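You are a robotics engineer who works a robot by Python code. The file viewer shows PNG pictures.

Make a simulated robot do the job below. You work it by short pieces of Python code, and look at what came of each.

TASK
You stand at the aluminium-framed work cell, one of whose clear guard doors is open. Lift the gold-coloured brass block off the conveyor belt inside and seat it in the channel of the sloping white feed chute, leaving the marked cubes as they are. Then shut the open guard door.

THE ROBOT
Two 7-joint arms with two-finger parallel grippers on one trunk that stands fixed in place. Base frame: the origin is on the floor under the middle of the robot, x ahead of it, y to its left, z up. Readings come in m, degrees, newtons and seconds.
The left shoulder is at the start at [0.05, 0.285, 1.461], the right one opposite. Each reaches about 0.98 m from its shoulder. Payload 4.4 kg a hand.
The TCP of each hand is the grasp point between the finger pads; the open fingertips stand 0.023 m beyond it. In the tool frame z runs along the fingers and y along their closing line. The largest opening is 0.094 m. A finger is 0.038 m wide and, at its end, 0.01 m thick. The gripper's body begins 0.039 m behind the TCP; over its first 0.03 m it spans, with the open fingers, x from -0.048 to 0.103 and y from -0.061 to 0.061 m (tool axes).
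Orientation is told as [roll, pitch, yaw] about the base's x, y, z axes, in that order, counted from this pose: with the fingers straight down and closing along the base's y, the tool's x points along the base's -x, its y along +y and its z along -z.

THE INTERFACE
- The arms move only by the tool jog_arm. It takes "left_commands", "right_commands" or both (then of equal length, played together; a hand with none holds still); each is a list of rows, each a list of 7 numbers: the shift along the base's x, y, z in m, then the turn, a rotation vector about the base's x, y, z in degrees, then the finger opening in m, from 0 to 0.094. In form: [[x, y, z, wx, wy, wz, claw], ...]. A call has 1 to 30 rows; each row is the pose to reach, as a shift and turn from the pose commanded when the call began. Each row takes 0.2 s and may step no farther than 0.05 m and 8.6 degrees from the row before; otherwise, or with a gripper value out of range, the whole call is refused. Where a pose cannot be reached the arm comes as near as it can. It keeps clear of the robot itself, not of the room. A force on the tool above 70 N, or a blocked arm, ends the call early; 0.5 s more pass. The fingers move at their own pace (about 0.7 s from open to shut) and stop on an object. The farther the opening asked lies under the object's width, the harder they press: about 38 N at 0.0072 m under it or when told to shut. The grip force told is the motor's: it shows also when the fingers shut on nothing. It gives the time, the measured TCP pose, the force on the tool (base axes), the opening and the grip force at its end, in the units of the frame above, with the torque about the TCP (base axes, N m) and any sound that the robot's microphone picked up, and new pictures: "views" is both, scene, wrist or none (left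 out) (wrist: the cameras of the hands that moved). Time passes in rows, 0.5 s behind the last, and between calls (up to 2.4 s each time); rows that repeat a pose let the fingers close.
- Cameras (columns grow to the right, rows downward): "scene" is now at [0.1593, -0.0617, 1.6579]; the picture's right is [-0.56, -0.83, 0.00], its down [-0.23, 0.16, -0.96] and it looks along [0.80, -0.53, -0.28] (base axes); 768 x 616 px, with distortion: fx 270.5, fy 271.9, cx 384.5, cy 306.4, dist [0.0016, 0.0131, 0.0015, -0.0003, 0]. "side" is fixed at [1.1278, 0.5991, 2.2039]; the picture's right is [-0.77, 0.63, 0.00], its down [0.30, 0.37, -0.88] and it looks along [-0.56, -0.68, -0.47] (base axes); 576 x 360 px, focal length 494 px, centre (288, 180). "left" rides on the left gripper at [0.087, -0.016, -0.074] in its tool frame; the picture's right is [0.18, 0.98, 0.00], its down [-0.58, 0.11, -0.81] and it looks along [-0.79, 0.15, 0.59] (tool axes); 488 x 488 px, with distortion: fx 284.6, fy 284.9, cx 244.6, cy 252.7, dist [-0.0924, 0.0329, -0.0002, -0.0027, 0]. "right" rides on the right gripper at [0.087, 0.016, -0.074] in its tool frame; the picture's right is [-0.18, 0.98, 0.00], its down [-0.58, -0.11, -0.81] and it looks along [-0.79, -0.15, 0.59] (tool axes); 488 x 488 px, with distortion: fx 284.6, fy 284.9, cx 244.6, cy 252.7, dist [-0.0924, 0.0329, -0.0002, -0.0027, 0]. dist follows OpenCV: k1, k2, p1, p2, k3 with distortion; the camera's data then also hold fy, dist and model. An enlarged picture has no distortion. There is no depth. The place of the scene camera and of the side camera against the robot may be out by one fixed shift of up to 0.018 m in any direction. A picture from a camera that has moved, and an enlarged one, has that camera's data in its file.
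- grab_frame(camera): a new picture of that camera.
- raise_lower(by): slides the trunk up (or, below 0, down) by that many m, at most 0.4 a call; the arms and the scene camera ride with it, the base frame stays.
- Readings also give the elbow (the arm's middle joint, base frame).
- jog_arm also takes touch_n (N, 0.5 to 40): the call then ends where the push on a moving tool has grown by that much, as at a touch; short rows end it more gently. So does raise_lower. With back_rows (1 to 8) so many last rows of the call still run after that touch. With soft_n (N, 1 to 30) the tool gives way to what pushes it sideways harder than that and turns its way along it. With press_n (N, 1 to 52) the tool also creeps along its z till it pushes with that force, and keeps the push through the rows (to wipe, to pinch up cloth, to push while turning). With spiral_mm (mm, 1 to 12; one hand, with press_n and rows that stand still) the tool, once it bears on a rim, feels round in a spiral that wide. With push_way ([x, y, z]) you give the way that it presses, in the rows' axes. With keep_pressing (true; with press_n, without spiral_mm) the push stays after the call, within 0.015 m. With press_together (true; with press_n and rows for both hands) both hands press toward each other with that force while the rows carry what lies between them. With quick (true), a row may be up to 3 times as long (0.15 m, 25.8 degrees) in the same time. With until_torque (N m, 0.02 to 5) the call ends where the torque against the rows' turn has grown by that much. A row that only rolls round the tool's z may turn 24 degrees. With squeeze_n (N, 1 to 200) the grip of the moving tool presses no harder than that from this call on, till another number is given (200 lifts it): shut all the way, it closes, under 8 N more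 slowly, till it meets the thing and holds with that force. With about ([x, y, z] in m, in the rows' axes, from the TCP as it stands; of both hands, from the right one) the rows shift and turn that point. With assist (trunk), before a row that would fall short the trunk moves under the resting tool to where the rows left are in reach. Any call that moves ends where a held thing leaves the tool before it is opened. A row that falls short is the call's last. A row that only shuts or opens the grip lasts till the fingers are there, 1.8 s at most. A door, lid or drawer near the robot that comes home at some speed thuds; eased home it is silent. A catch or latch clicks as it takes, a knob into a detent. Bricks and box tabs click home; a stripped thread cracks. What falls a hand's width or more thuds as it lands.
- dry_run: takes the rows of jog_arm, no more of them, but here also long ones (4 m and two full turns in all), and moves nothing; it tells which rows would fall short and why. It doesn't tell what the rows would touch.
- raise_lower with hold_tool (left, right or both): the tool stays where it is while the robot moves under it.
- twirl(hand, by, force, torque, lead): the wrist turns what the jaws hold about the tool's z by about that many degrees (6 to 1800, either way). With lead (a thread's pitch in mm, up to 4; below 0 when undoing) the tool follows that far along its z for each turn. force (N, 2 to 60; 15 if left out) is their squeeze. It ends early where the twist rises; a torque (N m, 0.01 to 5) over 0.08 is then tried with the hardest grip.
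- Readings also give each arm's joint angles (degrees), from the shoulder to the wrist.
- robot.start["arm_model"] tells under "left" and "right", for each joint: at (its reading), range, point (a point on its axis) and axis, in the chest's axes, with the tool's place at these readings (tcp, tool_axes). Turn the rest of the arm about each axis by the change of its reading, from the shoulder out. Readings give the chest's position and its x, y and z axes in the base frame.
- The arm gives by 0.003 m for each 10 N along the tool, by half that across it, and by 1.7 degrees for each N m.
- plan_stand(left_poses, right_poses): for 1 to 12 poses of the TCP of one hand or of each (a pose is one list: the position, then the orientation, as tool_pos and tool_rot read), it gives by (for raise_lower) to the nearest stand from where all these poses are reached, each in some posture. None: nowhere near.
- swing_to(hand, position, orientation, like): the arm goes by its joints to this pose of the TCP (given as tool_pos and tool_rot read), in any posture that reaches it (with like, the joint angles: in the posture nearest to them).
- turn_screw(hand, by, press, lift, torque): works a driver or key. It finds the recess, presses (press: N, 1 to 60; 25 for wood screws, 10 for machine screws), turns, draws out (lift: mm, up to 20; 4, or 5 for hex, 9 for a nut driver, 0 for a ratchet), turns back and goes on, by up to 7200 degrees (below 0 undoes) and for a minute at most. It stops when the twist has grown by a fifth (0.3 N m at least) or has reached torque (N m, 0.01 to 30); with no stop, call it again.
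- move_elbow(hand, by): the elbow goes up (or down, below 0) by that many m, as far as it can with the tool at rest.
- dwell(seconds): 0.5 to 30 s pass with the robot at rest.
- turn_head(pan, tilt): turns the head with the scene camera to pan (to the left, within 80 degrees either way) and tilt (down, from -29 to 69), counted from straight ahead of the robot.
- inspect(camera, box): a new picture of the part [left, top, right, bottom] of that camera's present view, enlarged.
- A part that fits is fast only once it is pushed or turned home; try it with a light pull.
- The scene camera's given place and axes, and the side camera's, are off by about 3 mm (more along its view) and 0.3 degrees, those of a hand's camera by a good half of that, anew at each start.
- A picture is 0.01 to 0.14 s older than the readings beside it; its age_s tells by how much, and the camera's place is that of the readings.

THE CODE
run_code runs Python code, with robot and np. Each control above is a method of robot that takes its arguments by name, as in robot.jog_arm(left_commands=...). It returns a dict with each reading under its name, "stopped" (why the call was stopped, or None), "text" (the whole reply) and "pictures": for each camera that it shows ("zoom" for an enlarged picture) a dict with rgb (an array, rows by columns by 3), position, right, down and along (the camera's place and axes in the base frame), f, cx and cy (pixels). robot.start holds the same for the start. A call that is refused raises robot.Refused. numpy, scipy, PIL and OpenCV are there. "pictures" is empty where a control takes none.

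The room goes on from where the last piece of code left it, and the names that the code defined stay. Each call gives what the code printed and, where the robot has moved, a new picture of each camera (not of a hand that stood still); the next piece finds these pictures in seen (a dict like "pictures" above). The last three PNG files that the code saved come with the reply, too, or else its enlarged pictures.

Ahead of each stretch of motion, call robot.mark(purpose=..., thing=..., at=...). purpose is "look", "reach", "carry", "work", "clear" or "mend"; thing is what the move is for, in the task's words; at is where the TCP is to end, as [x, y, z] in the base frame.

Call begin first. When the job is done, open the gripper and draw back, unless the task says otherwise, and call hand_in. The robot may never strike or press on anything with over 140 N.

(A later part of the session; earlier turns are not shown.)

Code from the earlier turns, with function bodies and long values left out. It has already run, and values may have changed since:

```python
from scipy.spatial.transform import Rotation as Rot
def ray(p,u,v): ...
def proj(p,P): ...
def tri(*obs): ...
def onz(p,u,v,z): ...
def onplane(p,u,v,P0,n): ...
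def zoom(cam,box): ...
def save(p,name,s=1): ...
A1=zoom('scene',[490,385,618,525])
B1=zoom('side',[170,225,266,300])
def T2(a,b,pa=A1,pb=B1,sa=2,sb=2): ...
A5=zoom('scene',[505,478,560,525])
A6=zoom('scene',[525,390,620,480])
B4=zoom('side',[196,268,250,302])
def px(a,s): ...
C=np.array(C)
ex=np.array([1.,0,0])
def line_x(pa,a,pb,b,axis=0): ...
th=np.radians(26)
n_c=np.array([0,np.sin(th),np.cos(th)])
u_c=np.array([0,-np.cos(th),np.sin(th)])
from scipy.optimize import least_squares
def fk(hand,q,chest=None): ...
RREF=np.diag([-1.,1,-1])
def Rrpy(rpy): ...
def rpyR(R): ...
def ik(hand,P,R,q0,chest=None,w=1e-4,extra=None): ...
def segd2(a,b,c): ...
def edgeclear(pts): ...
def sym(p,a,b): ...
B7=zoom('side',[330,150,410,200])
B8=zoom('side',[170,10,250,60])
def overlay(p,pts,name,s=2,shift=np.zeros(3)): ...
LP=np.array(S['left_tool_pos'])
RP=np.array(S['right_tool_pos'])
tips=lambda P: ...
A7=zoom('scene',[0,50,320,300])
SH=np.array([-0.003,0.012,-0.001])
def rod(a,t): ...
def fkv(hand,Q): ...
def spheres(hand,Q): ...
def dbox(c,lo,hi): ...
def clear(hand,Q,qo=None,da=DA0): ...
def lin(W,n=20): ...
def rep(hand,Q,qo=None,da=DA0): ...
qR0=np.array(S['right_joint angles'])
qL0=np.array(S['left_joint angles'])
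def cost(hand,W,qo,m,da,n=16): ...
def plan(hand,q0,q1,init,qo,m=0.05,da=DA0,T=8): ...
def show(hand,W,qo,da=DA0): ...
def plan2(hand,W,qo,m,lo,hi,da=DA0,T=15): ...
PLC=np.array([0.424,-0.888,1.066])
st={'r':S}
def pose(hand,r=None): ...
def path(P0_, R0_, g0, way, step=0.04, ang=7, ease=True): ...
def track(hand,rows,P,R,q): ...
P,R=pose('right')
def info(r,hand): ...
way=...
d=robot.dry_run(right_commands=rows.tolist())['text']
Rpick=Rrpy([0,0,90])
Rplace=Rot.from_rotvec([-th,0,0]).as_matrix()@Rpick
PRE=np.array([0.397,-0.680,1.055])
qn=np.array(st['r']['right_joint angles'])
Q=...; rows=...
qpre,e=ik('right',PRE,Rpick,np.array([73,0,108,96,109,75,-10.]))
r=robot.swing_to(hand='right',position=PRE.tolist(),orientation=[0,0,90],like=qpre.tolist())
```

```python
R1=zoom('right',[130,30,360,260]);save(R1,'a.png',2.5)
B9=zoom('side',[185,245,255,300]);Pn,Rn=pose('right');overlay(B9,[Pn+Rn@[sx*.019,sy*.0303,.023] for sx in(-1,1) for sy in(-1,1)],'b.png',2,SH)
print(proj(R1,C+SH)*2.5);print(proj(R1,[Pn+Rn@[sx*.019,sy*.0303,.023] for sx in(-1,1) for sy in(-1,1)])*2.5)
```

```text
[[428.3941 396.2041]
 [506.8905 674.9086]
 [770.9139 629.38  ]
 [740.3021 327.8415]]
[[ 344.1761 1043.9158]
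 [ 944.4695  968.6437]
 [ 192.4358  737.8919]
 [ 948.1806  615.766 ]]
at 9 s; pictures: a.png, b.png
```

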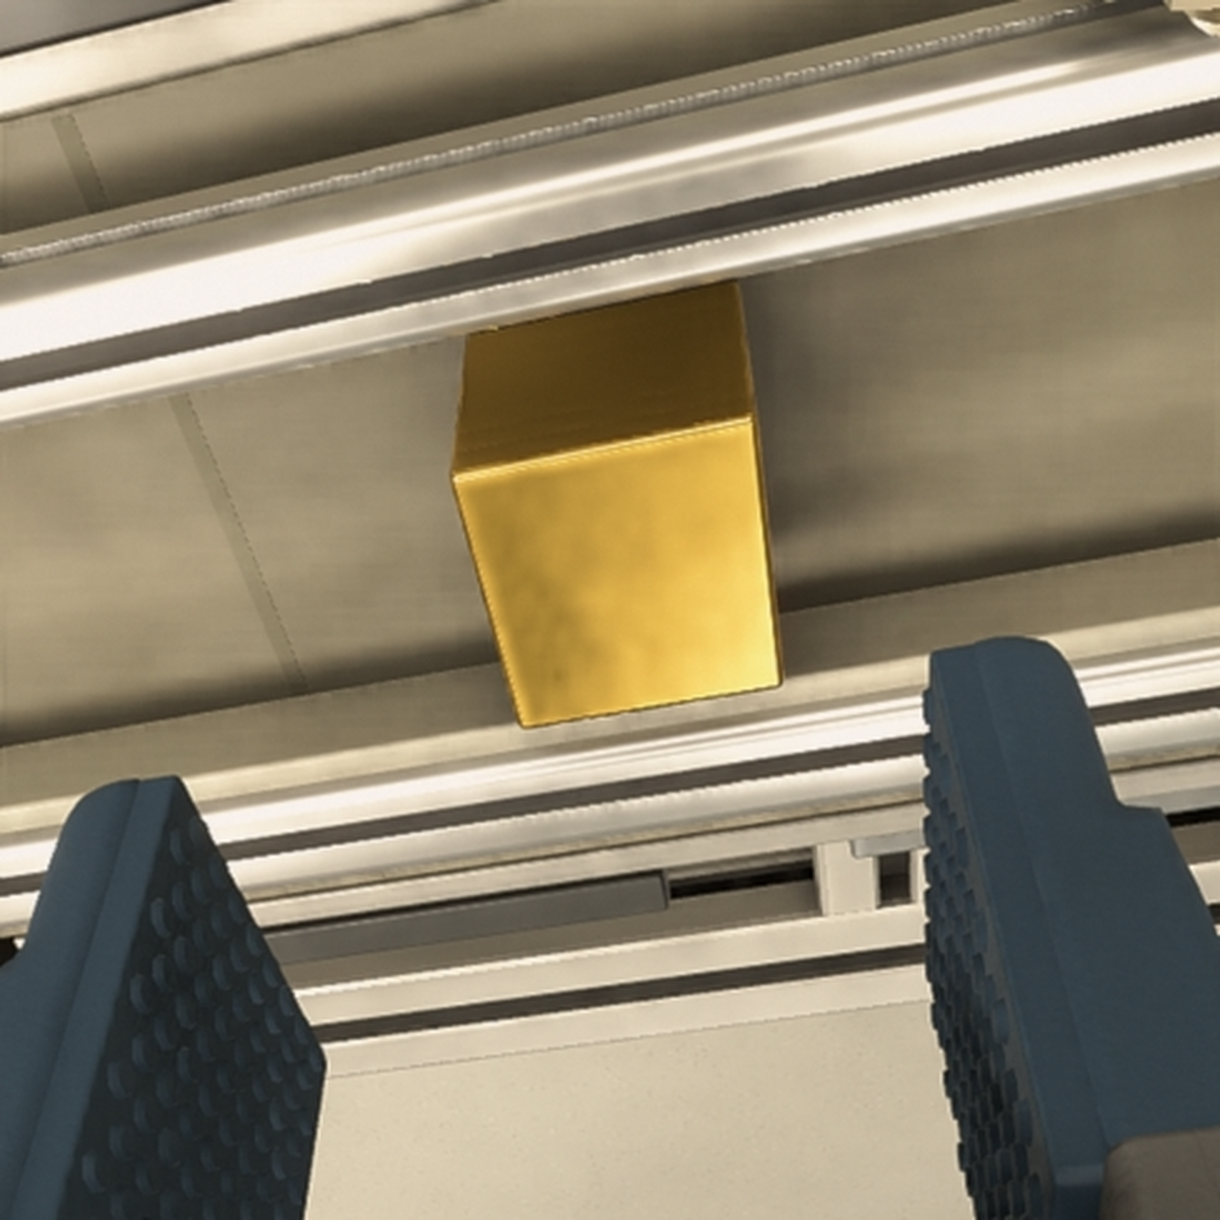

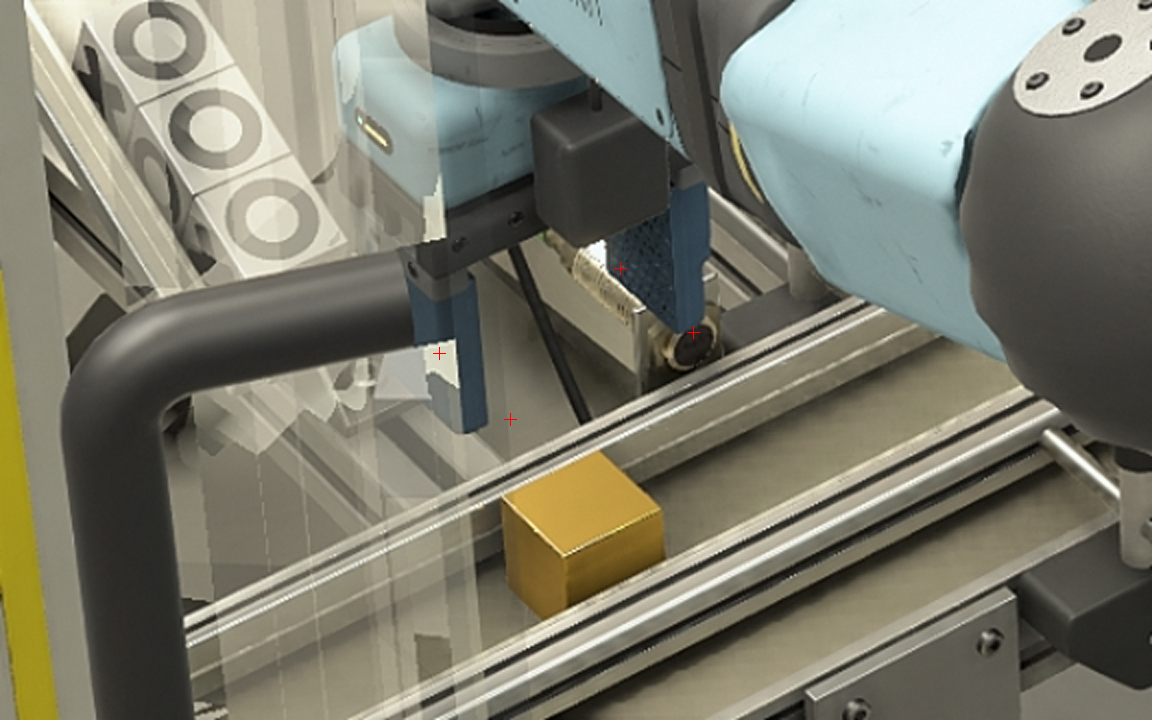

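```python
def adj(p,t,w):
    q=dict(p);M=Rot.from_rotvec(w).as_matrix();q['position']=p['position']+t
    for k in('right','down','along'): q[k]=M@p[k]
    return q
fo=np.array([px(a,2.5) for a in [(327,1066),(176,773),(931,650)]]);fs=[(-1,-1),(1,-1),(1,1)]
bo={'R':np.array([px(a,2.5) for a in [(452,476),(522,729),(783,686),(754,418)]]),'A':np.array([px(a,1.5) for a in [(507,260),(369,389),(618,591),(757,456)]]),'B':np.array([px(a,2) for a in [(390,316),(495,414),(654,336),(549,241)]])}
so=np.array([px(a,2) for a in [(487,427),(677,335)]])
def model(x):
    tr,wr,s,ta,wa,tb,wb=x[:21].reshape(7,3);c=x[21:24];a,b,yw,fw,fl=x[24:29]
    Cb=c+np.array([[a,-b,0],[a,b,0],[-a,b,0],[-a,-b,0]])@Rot.from_rotvec([0,0,yw]).as_matrix().T/2
    cR=lambda p:adj(p,Rn@tr,Rn@wr);cA=lambda p:adj(p,s+ta,wa);cB=lambda p:adj(p,s+tb,wb)
    tip=lambda P,R,g,l:[P+R@[sx*fw,sy*g/2,fl] for sx,sy in l]
    e=[(proj(cR(R1),Cb)-bo['R']).ravel()/1,(proj(cA(A5),Cb)-bo['A']).ravel()/2,(proj(cB(B4),Cb)-bo['B']).ravel()/1.5,
       (proj(cR(R1),tip(Pn,Rn,.0607,fs))-fo).ravel()/1.5,(proj(cB(B9),tip(Pn,Rn,.0607,[(-1,-1),(-1,1)]))-so).ravel()/2,
       (proj(cB(B7),tip(LP,RREF,.094,[(-1,-1),(1,-1),(-1,1)]))-np.array([(224,434),(381,370),(666,664)])/2).ravel()/2,
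       (proj(cB(B8),tip(RP,RREF,.094,[(-1,-1),(1,-1),(-1,1)]))-np.array([(328,593),(491,565),(585,693)])/2).ravel()/2,
       (proj(cA(A7),tip(LP,RREF,.094,[(-1,-1),(1,-1),(-1,1),(1,1)]))-np.array([(962,666),(1009,671),(249,673),(136,679)])/1.5).ravel()/2.5,
       tr/.002,wr/.003,s/.012,ta/.003,wa/.005,tb/.003,wb/.005,[(fw-.0185)/.0007,(fl-.0228)/.0005]]
    return np.concatenate(e)
x0=np.r_[np.zeros(6),SH,np.zeros(12),.397,-.679,.972,.034,.034,0,.0185,.023]
sol=least_squares(model,x0,x_scale=1e-3);X=sol.x;print(X[:21].reshape(7,3),X[21:],sol.cost);print(sol.fun.round(1));print(np.sqrt(np.diag(np.linalg.inv(sol.jac.T@sol.jac)))[21:])
tr,wr,s_,ta,wa,tb,wb=X[:21].reshape(7,3)
cR=lambda p,R:adj(p,R@tr,R@wr);cA=lambda p:adj(p,s_+ta,wa);cB=lambda p:adj(p,s_+tb,wb)
R1c=cR(R1,Rn)
print('far slot',line_x(R1c,px((600,231),2.5),cB(B4),px((700,143),2)))
print('near slot',line_x(R1c,px((600,797),2.5),cB(B4),px((800,390),2)))
for z in(.955,.96): print('far inner',onz(R1c,*px((600,308),2.5),z),'near inner',onz(cB(B4),*px((657,417),2),z))
for n,a,b in [('O top',(812,487),(289,220)),('O mid',(758,562),(330,286)),('O low',(704,640),(372,353)),('screw',(915,406),(204,143)),('prong',(995,562),(398,152))]: print(n,*T2(a,b,cA(A1),cB(B1)))
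```

```text
[[ 0.001   0.0016  0.0014]
 [-0.0016  0.0003  0.0004]
 [-0.0014  0.0087  0.0002]
 [ 0.002   0.0019 -0.0006]
 [-0.0015  0.0052 -0.0009]
 [-0.002  -0.0013  0.0006]
 [ 0.0039  0.003  -0.0011]] [ 0.3941 -0.6753  0.9761  0.0329  0.033   0.0006  0.0185  0.0227] 11.698201830068601
[-0.7 -0.2 -0.1  0.5  0.2  0.6  0.8 -0.5  0.2  0.1  0.9 -0.1  0.2  0.5
 -1.1 -0.5  1.1  0.6 -0.6 -0.1 -1.  -0.1  0.3  0.3  0.3 -0.7  0.2 -0.3
 -0.5  0.5  1.  -1.4 -0.7 -0.2  0.6  0.4  0.8 -0.2 -1.  -0.6 -0.1  0.3
  0.4  0.2 -0.4 -0.2 -1.1  0.1  0.2 -0.  -0.2 -0.3  0.4  0.1  0.5  0.8
  0.7 -0.5  0.1  0.1 -0.1  0.7  0.   0.7  0.6 -0.2 -0.3  1.  -0.2 -0.7
 -0.4  0.2  0.8  0.6 -0.2 -0.  -0.2]
[0.0003 0.0004 0.0008 0.0002 0.0003 0.0051 0.0002 0.0005]
far slot (array([ 0.391 , -0.7082,  0.9664]), array([ 0.3352, -0.7082,  0.9664]))
near slot (array([ 0.4042, -0.6394,  0.9667]), array([ 0.3594, -0.6394,  0.9667]))
far inner [ 0.3932 -0.6965  0.955 ] near inner [ 0.376  -0.6612  0.955 ]
far inner [ 0.3928 -0.6986  0.96  ] near inner [ 0.379  -0.6562  0.96  ]
O top [ 0.4223 -0.856   1.0501] [0.0005, 0.0005]
O mid [ 0.4225 -0.8252  1.0351] [0.0004, 0.0004]
O low [ 0.4223 -0.7948  1.0197] [0.0001, 0.0001]
screw [ 0.4216 -0.9295  1.0479] [0.0002, 0.0002]
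prong [ 0.37   -0.8572  1.06  ] [0.0003, 0.0003]
at 9 s; pictures: none, as the robot has not moved
```

```python
G=np.array([0.3941,-0.6753,0.9815]);P,R=pose('right')
rows=path(P,R,.062,[(G+[0,0,.04],Rpick,.062),(G,Rpick,.062)],0.018).tolist()
rows+= [rows[-1],rows[-1][:6]+[0.0]]
robot.mark(purpose='reach',thing='brass block',at=G.tolist())
r=robot.jog_arm(right_commands=rows);info(r,'right')
R2=zoom('right',[130,110,360,340]);save(R2,'a.png',2.5)
B10=zoom('side',[185,255,255,310]);save(B10,'b.png',2)
```

```text
stopped: None
clock: 11.3
right_tool_pos: [0.3943, -0.6751, 0.982]
right_tool_rot: [0.0, 0.2, 90.2]
right_contact_force: [0.3, 0.4, 0.5]
right_mean force: [0.38, 0.15, 0.0]
right_wrist_torque: [-0.02, -0.02, -0.02]
right_finger_gap: 0.0339
right_grasp_force: 37.7
right_joint angles: [67.2, 0.0, 112.4, 89.9, 114.4, 69.2, -9.3]
right_elbow: [0.4358, -0.2997, 1.2902]
right joints allow a turn about the tool's z of: [180.0, -200.0]
trunk travel left (down, up): [-0.541, 0.023]
chest position: [-0.0005, 0.0004, 1.4606]
chest axes: [[1.0, 0.0, 0.0], [0.0, 1.0, 0.0], [0.0, 0.0, 1.0]]
head pan, tilt: [-33.8, 16.3]
at 11 s; pictures: scene, right, side, a.png, b.png
```

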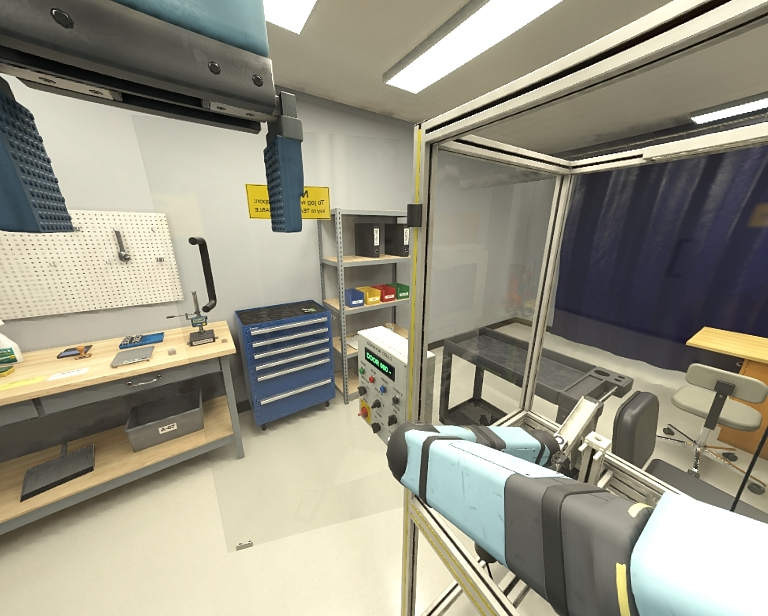

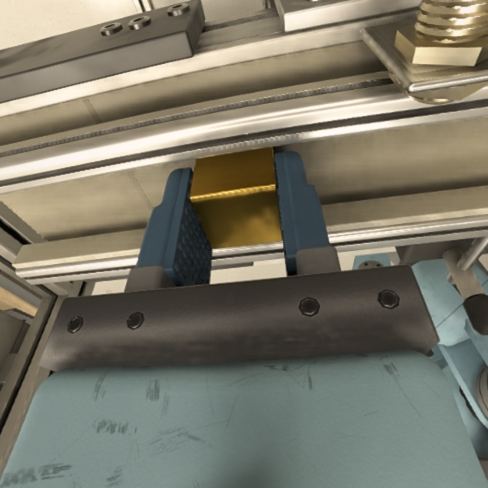

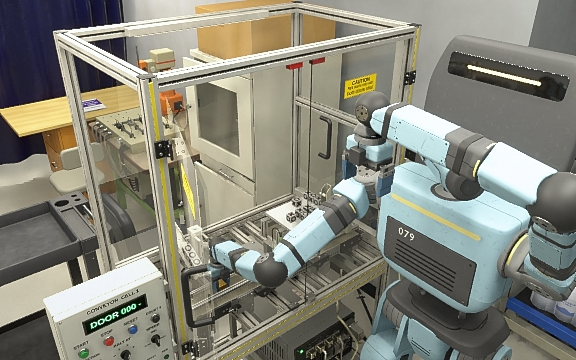

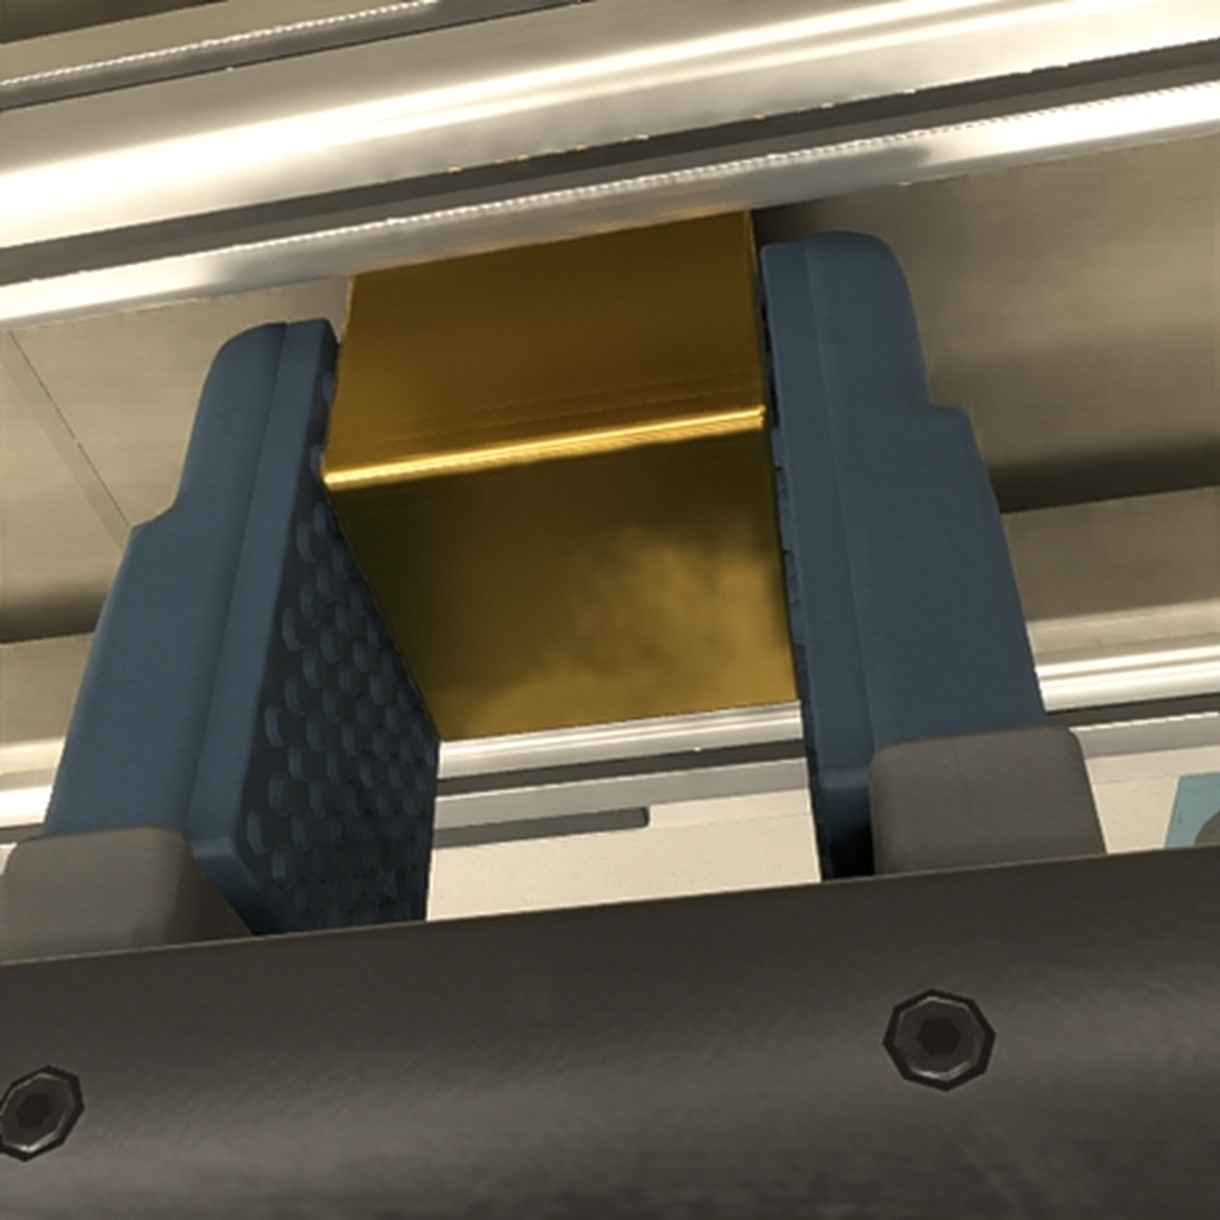

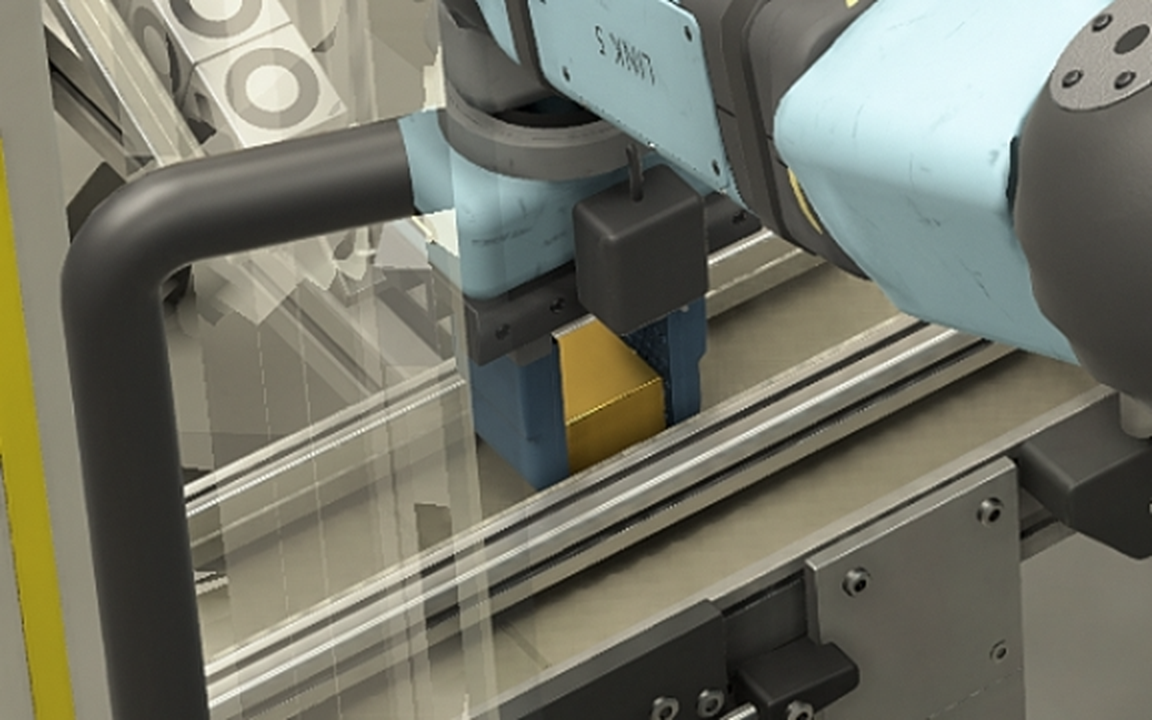

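```python
Pg,Rg=pose('right')
R2c=cR(R2,Rg)
for a,b in zip([(452,476),(522,729),(783,686),(754,418)],[(321,479),(440,742),(801,700),(766,411)]):
    Xc,e=tri((R1c,*px(a,2.5)),(R2c,*px(b,2.5)));print(Xc,e,Rg.T@(Xc-Pg))
Otop=np.array([0.4223,-0.856,1.050])
HOV=Otop+u_c*0.040+n_c*0.058
Rt=lambda f:Rot.from_rotvec([-th*f,0,0]).as_matrix()@Rpick
rows=path(G,Rpick,0,[(G+[0,0,.045],Rpick,0),([.403,-.735,1.088],Rt(.4),0),(HOV,Rplace,0)],0.028,5)
Q=track('right',rows,G,Rpick,np.array(st['r']['right_joint angles']));print(len(rows),Q[-1].round(),rep('right',Q[2:,:7],qL0))
robot.mark(purpose='carry',thing='brass block',at=(Otop+u_c*.039+n_c*.006).tolist())
r=robot.jog_arm(right_commands=rows.tolist());info(r,'right')
R3=zoom('right',[100,0,400,300]);save(R3,'a.png',2.5)
B11=zoom('side',[170,210,240,270]);save(B11,'b.png',2)
```

```text
[ 0.4114 -0.6903  0.9728] [0.0004, 0.0004] [ 0.0152 -0.017   0.0093]
[ 0.4116 -0.6563  0.9721] [0.0005, 0.0005] [-0.0187 -0.0174  0.0098]
[ 0.3779 -0.6557  0.9714] [0.0004, 0.0004] [-0.0195  0.0163  0.0106]
[ 0.378  -0.6889  0.9703] [0.0003, 0.0003] [0.0137 0.0163 0.0117]
11 [ 69.  13.  97.  78. 111.  58.  -4.   0.] {'door2': 0.084, 'handle2': 0.056, 'conv': 0.059, 'chest': 0.08}
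stopped: None
clock: 14.1
right_tool_pos: [0.4221, -0.8661, 1.119]
right_tool_rot: [0.1, 26.0, 90.2]
right_contact_force: [0.0, 0.6, -3.1]
right_wrist_torque: [0.06, 0.02, -0.02]
right_finger_gap: 0.0339
right_grasp_force: 38.1
right_joint angles: [68.9, 12.8, 96.8, 78.4, 111.5, 58.2, -4.2]
right_elbow: [0.4268, -0.3951, 1.3147]
right joints allow a turn about the tool's z of: [180.0, -200.0]
trunk travel left (down, up): [-0.541, 0.023]
chest position: [-0.0002, 0.0001, 1.4606]
chest axes: [[1.0, 0.0, -0.0002], [0.0, 1.0, 0.0003], [0.0002, -0.0003, 1.0]]
head pan, tilt: [-33.8, 16.3]
at 14 s; pictures: scene, right, side, a.png, b.png
```

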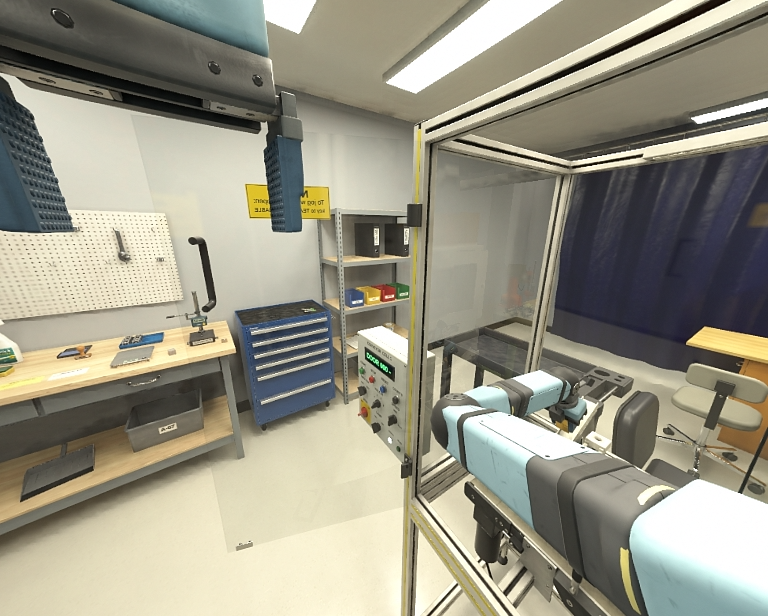

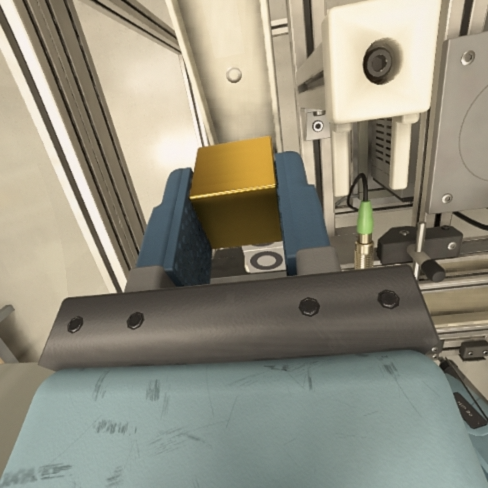

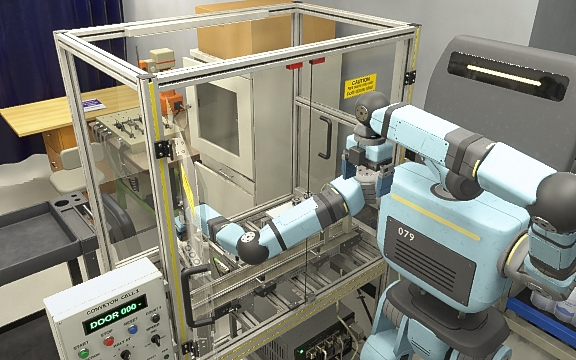

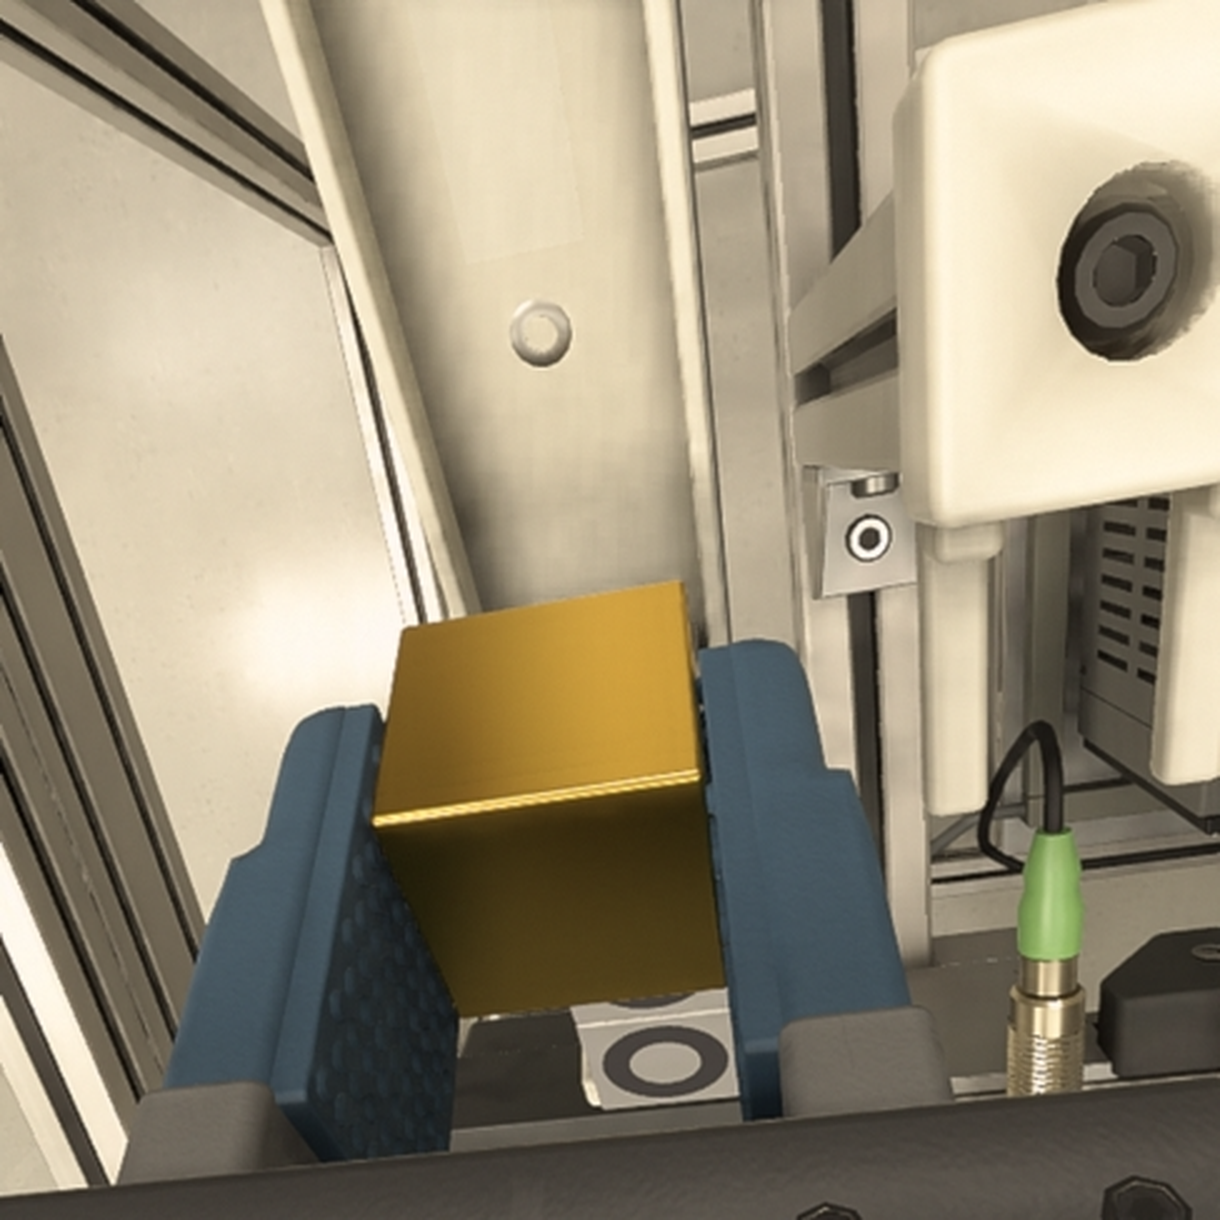

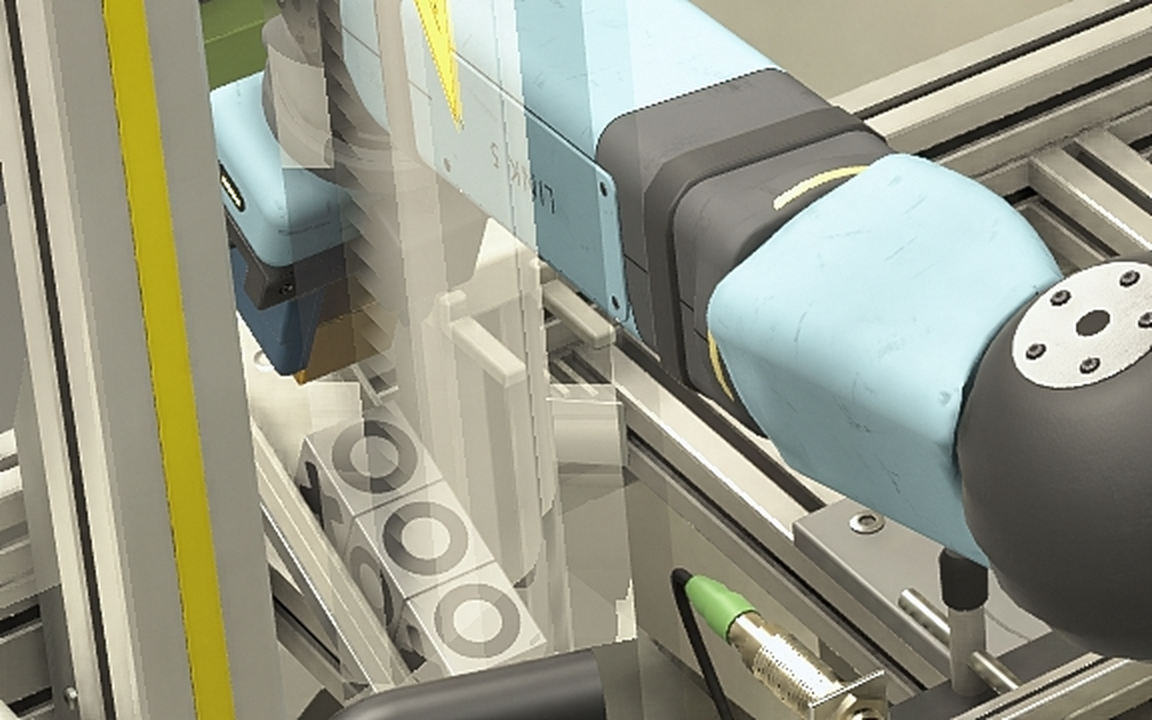

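```python
Ph,Rh=pose('right');R3c=cR(R3,Rh)
# block in the tool frame, 34 mm wide
ob=np.array([px(a,2.5) for a in [(372,824),(457,1018),(725,988),(701,774),(402,629),(684,580)]])
def fb(x):
    c=x[:3];h=.017;l=x[3]/2;H_=x[4]
    pts=c+np.array([[l,-h,0],[-l,-h,0],[-l,h,0],[l,h,0],[l,-h,H_],[l,h,H_]]);return (proj(R3c,Ph+pts@Rh.T)-ob).ravel()
sb=least_squares(fb,[0,0,.008,.034,.034],x_scale=1e-3);print('block top centre (tool), length, height',sb.x,sb.fun.round(1))
def fc(x):
    O=x[:3];e=[proj(R3c,O-.0684*u_c)[0]-px((665,1061),2.5),proj(R3c,O+.0653*u_c-.034*n_c)[0]-px((540,333),2.5)]
    for a,xx in [((260,0),.022),((444,617),.022),((677,0),-.022),((724,640),-.022)]:
        e.append([(onplane(R3c,*px(a,2.5),O-.023*n_c,n_c)[0]-O[0]-xx)*2500])
    return np.concatenate(e)
sc_=least_squares(fc,Otop,x_scale=1e-3);print('Otop',sc_.x,sc_.fun.round(1),'tool',Rh.T@(sc_.x-Ph))
for a in [(260,0),(277,0),(444,617),(454,615),(642,0),(677,0),(702,600),(722,600)]:
    Xw=onplane(R3c,*px(a,2.5),sc_.x-.023*n_c,n_c);print(a,Xw,Rh.T@(Xw-Ph))
print('screw',tri((R3c,*px((540,333),2.5)),(cA(A6),*px((738,560),2)),(cB(B1),*px((204,143),2))))
print('Olow',tri((R3c,*px((665,1061),2.5)),(cA(A6),*px((416,923),2)),(cB(B1),*px((372,353),2))))
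A8=zoom('scene',[530,385,620,465]);save(A8,'a.png',1.5)
Bb=onplane(cB(B11),*px((301,385),2),[Ph[0]+.017,0,0],ex);Cc=onplane(cB(B11),*px((303,443),2),[Otop[0]+.017,0,0],ex);print('side: block corner - cube corner u,n',(Bb-Cc)@u_c,(Bb-Cc)@n_c)
```

```text
block top centre (tool), length, height [-0.0017 -0.0014  0.0091  0.0336  0.0342] [-0.8 -0.1  1.1 -0.   1.1 -0.6  0.1  0.5 -0.1 -0.1 -1.1  0.2]
Otop [ 0.4227 -0.8563  1.0453] [-0.1  0.6 -0.5 -0.1 -1.1  2.2 -1.6  1. ] tool [-0.0411 -0.0007  0.0619]
(260, 0) [ 0.4442 -0.9619  1.0713] [ 0.0653 -0.0219  0.0849]
(277, 0) [ 0.4424 -0.9616  1.0711] [ 0.0649 -0.0201  0.0849]
(444, 617) [ 0.4455 -0.8947  1.0385] [-0.0095 -0.0235  0.0849]
(454, 615) [ 0.4438 -0.8948  1.0385] [-0.0095 -0.0218  0.0849]
(642, 0) [ 0.4037 -0.9552  1.068 ] [0.0577 0.0185 0.0849]
(677, 0) [ 0.4    -0.9546  1.0677] [0.057  0.0222 0.0849]
(702, 600) [ 0.404  -0.8905  1.0365] [-0.0143  0.0181  0.0849]
(722, 600) [ 0.4008 -0.89    1.0362] [-0.0149  0.0212  0.0849]
screw (array([ 0.4219, -0.9292,  1.0479]), [0.0002, 0.0004, 0.0004])
Olow (array([ 0.4222, -0.7965,  1.0183]), [0.0004, 0.0005, 0.0006])
side: block corner - cube corner u,n 0.007953111256021337 0.023619045291253492
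at 14 s; pictures: a.png
```

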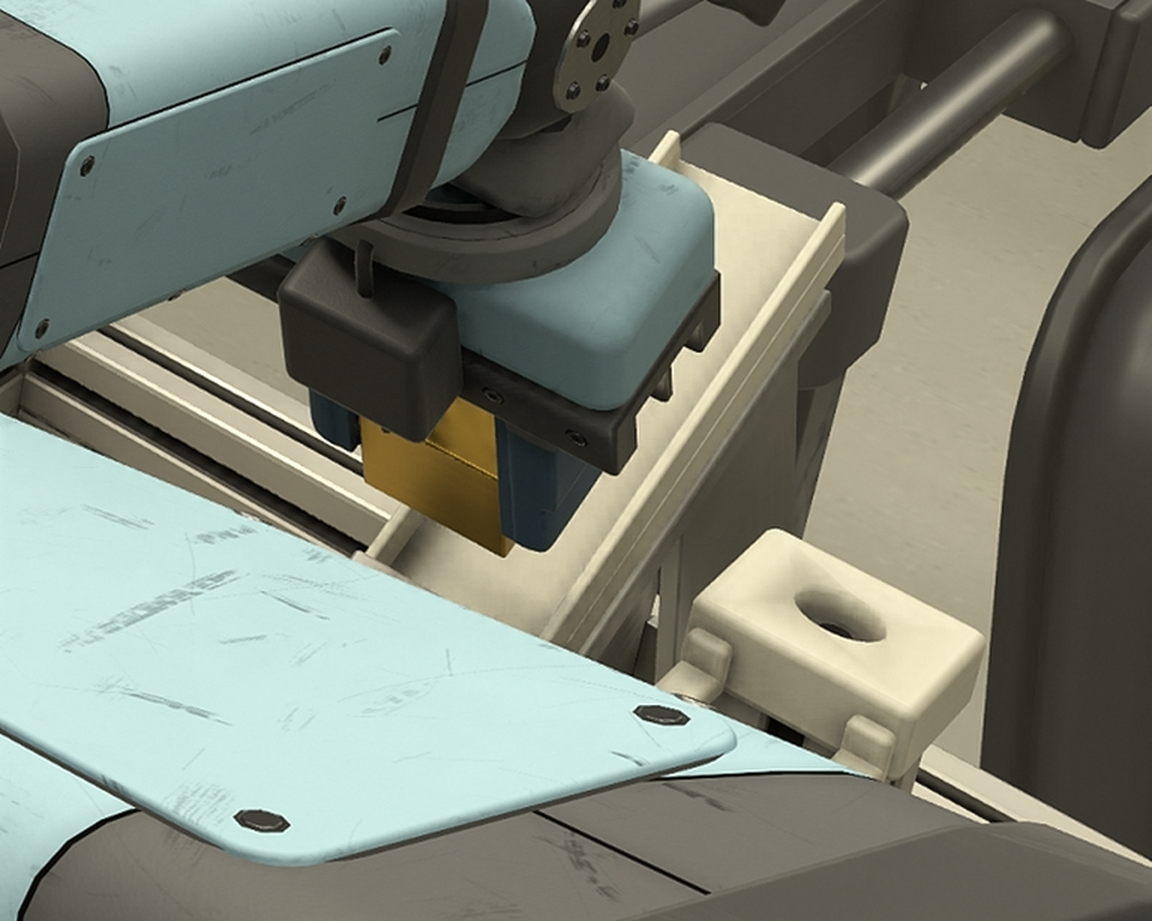

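```python
ds=list(np.arange(.005,.0501,.005))+list(np.arange(.0515,.0625,.0015))
rows=[list(-n_c*d-u_c*.001*min(d/.015,1))+[0,0,0,0] for d in ds]
r=robot.jog_arm(right_commands=rows,touch_n=3.5);info(r,'right')
Pp,Rp=pose('right');print('went',(Pp-Ph)@n_c,(Pp-Ph)@u_c)
R4=zoom('right',[100,40,400,340]);save(R4,'a.png',2.5)
B12=zoom('side',[170,215,230,265]);save(B12,'b.png',2)
A9=zoom('scene',[530,385,620,465]);save(A9,'c.png',1.5)
```

```text
stopped: stopped in row 16 (right hand): the force on the tool changed by as much as was asked; the commanded pose now lies on the row's line, as far along as the tool got
clock: 17.8
right_tool_pos: [0.4227, -0.8879, 1.0705]
right_tool_rot: [0.2, 26.2, 90.2]
right_contact_force: [0.1, 0.2, -2.8]
right_wrist_torque: [-0.01, 0.04, -0.02]
right_finger_gap: 0.0339
right_grasp_force: 37.8
right_joint angles: [64.8, 16.5, 99.4, 70.2, 112.6, 54.4, -1.0]
right_elbow: [0.4081, -0.4206, 1.2855]
right joints allow a turn about the tool's z of: [170.0, -200.0]
trunk travel left (down, up): [-0.541, 0.023]
chest position: [-0.0004, 0.0002, 1.4606]
chest axes: [[1.0, 0.0, -0.0001], [0.0, 1.0, 0.0001], [0.0001, -0.0001, 1.0]]
head pan, tilt: [-33.8, 16.3]
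stopped in row 16 (right hand): the force on the tool changed by as much as was asked; the commanded pose now lies on the row's line, as far along as the tool got
went -0.05314800224551149 -0.001667290409948369
at 18 s; pictures: scene, right, side, a.png, b.png, c.png
```

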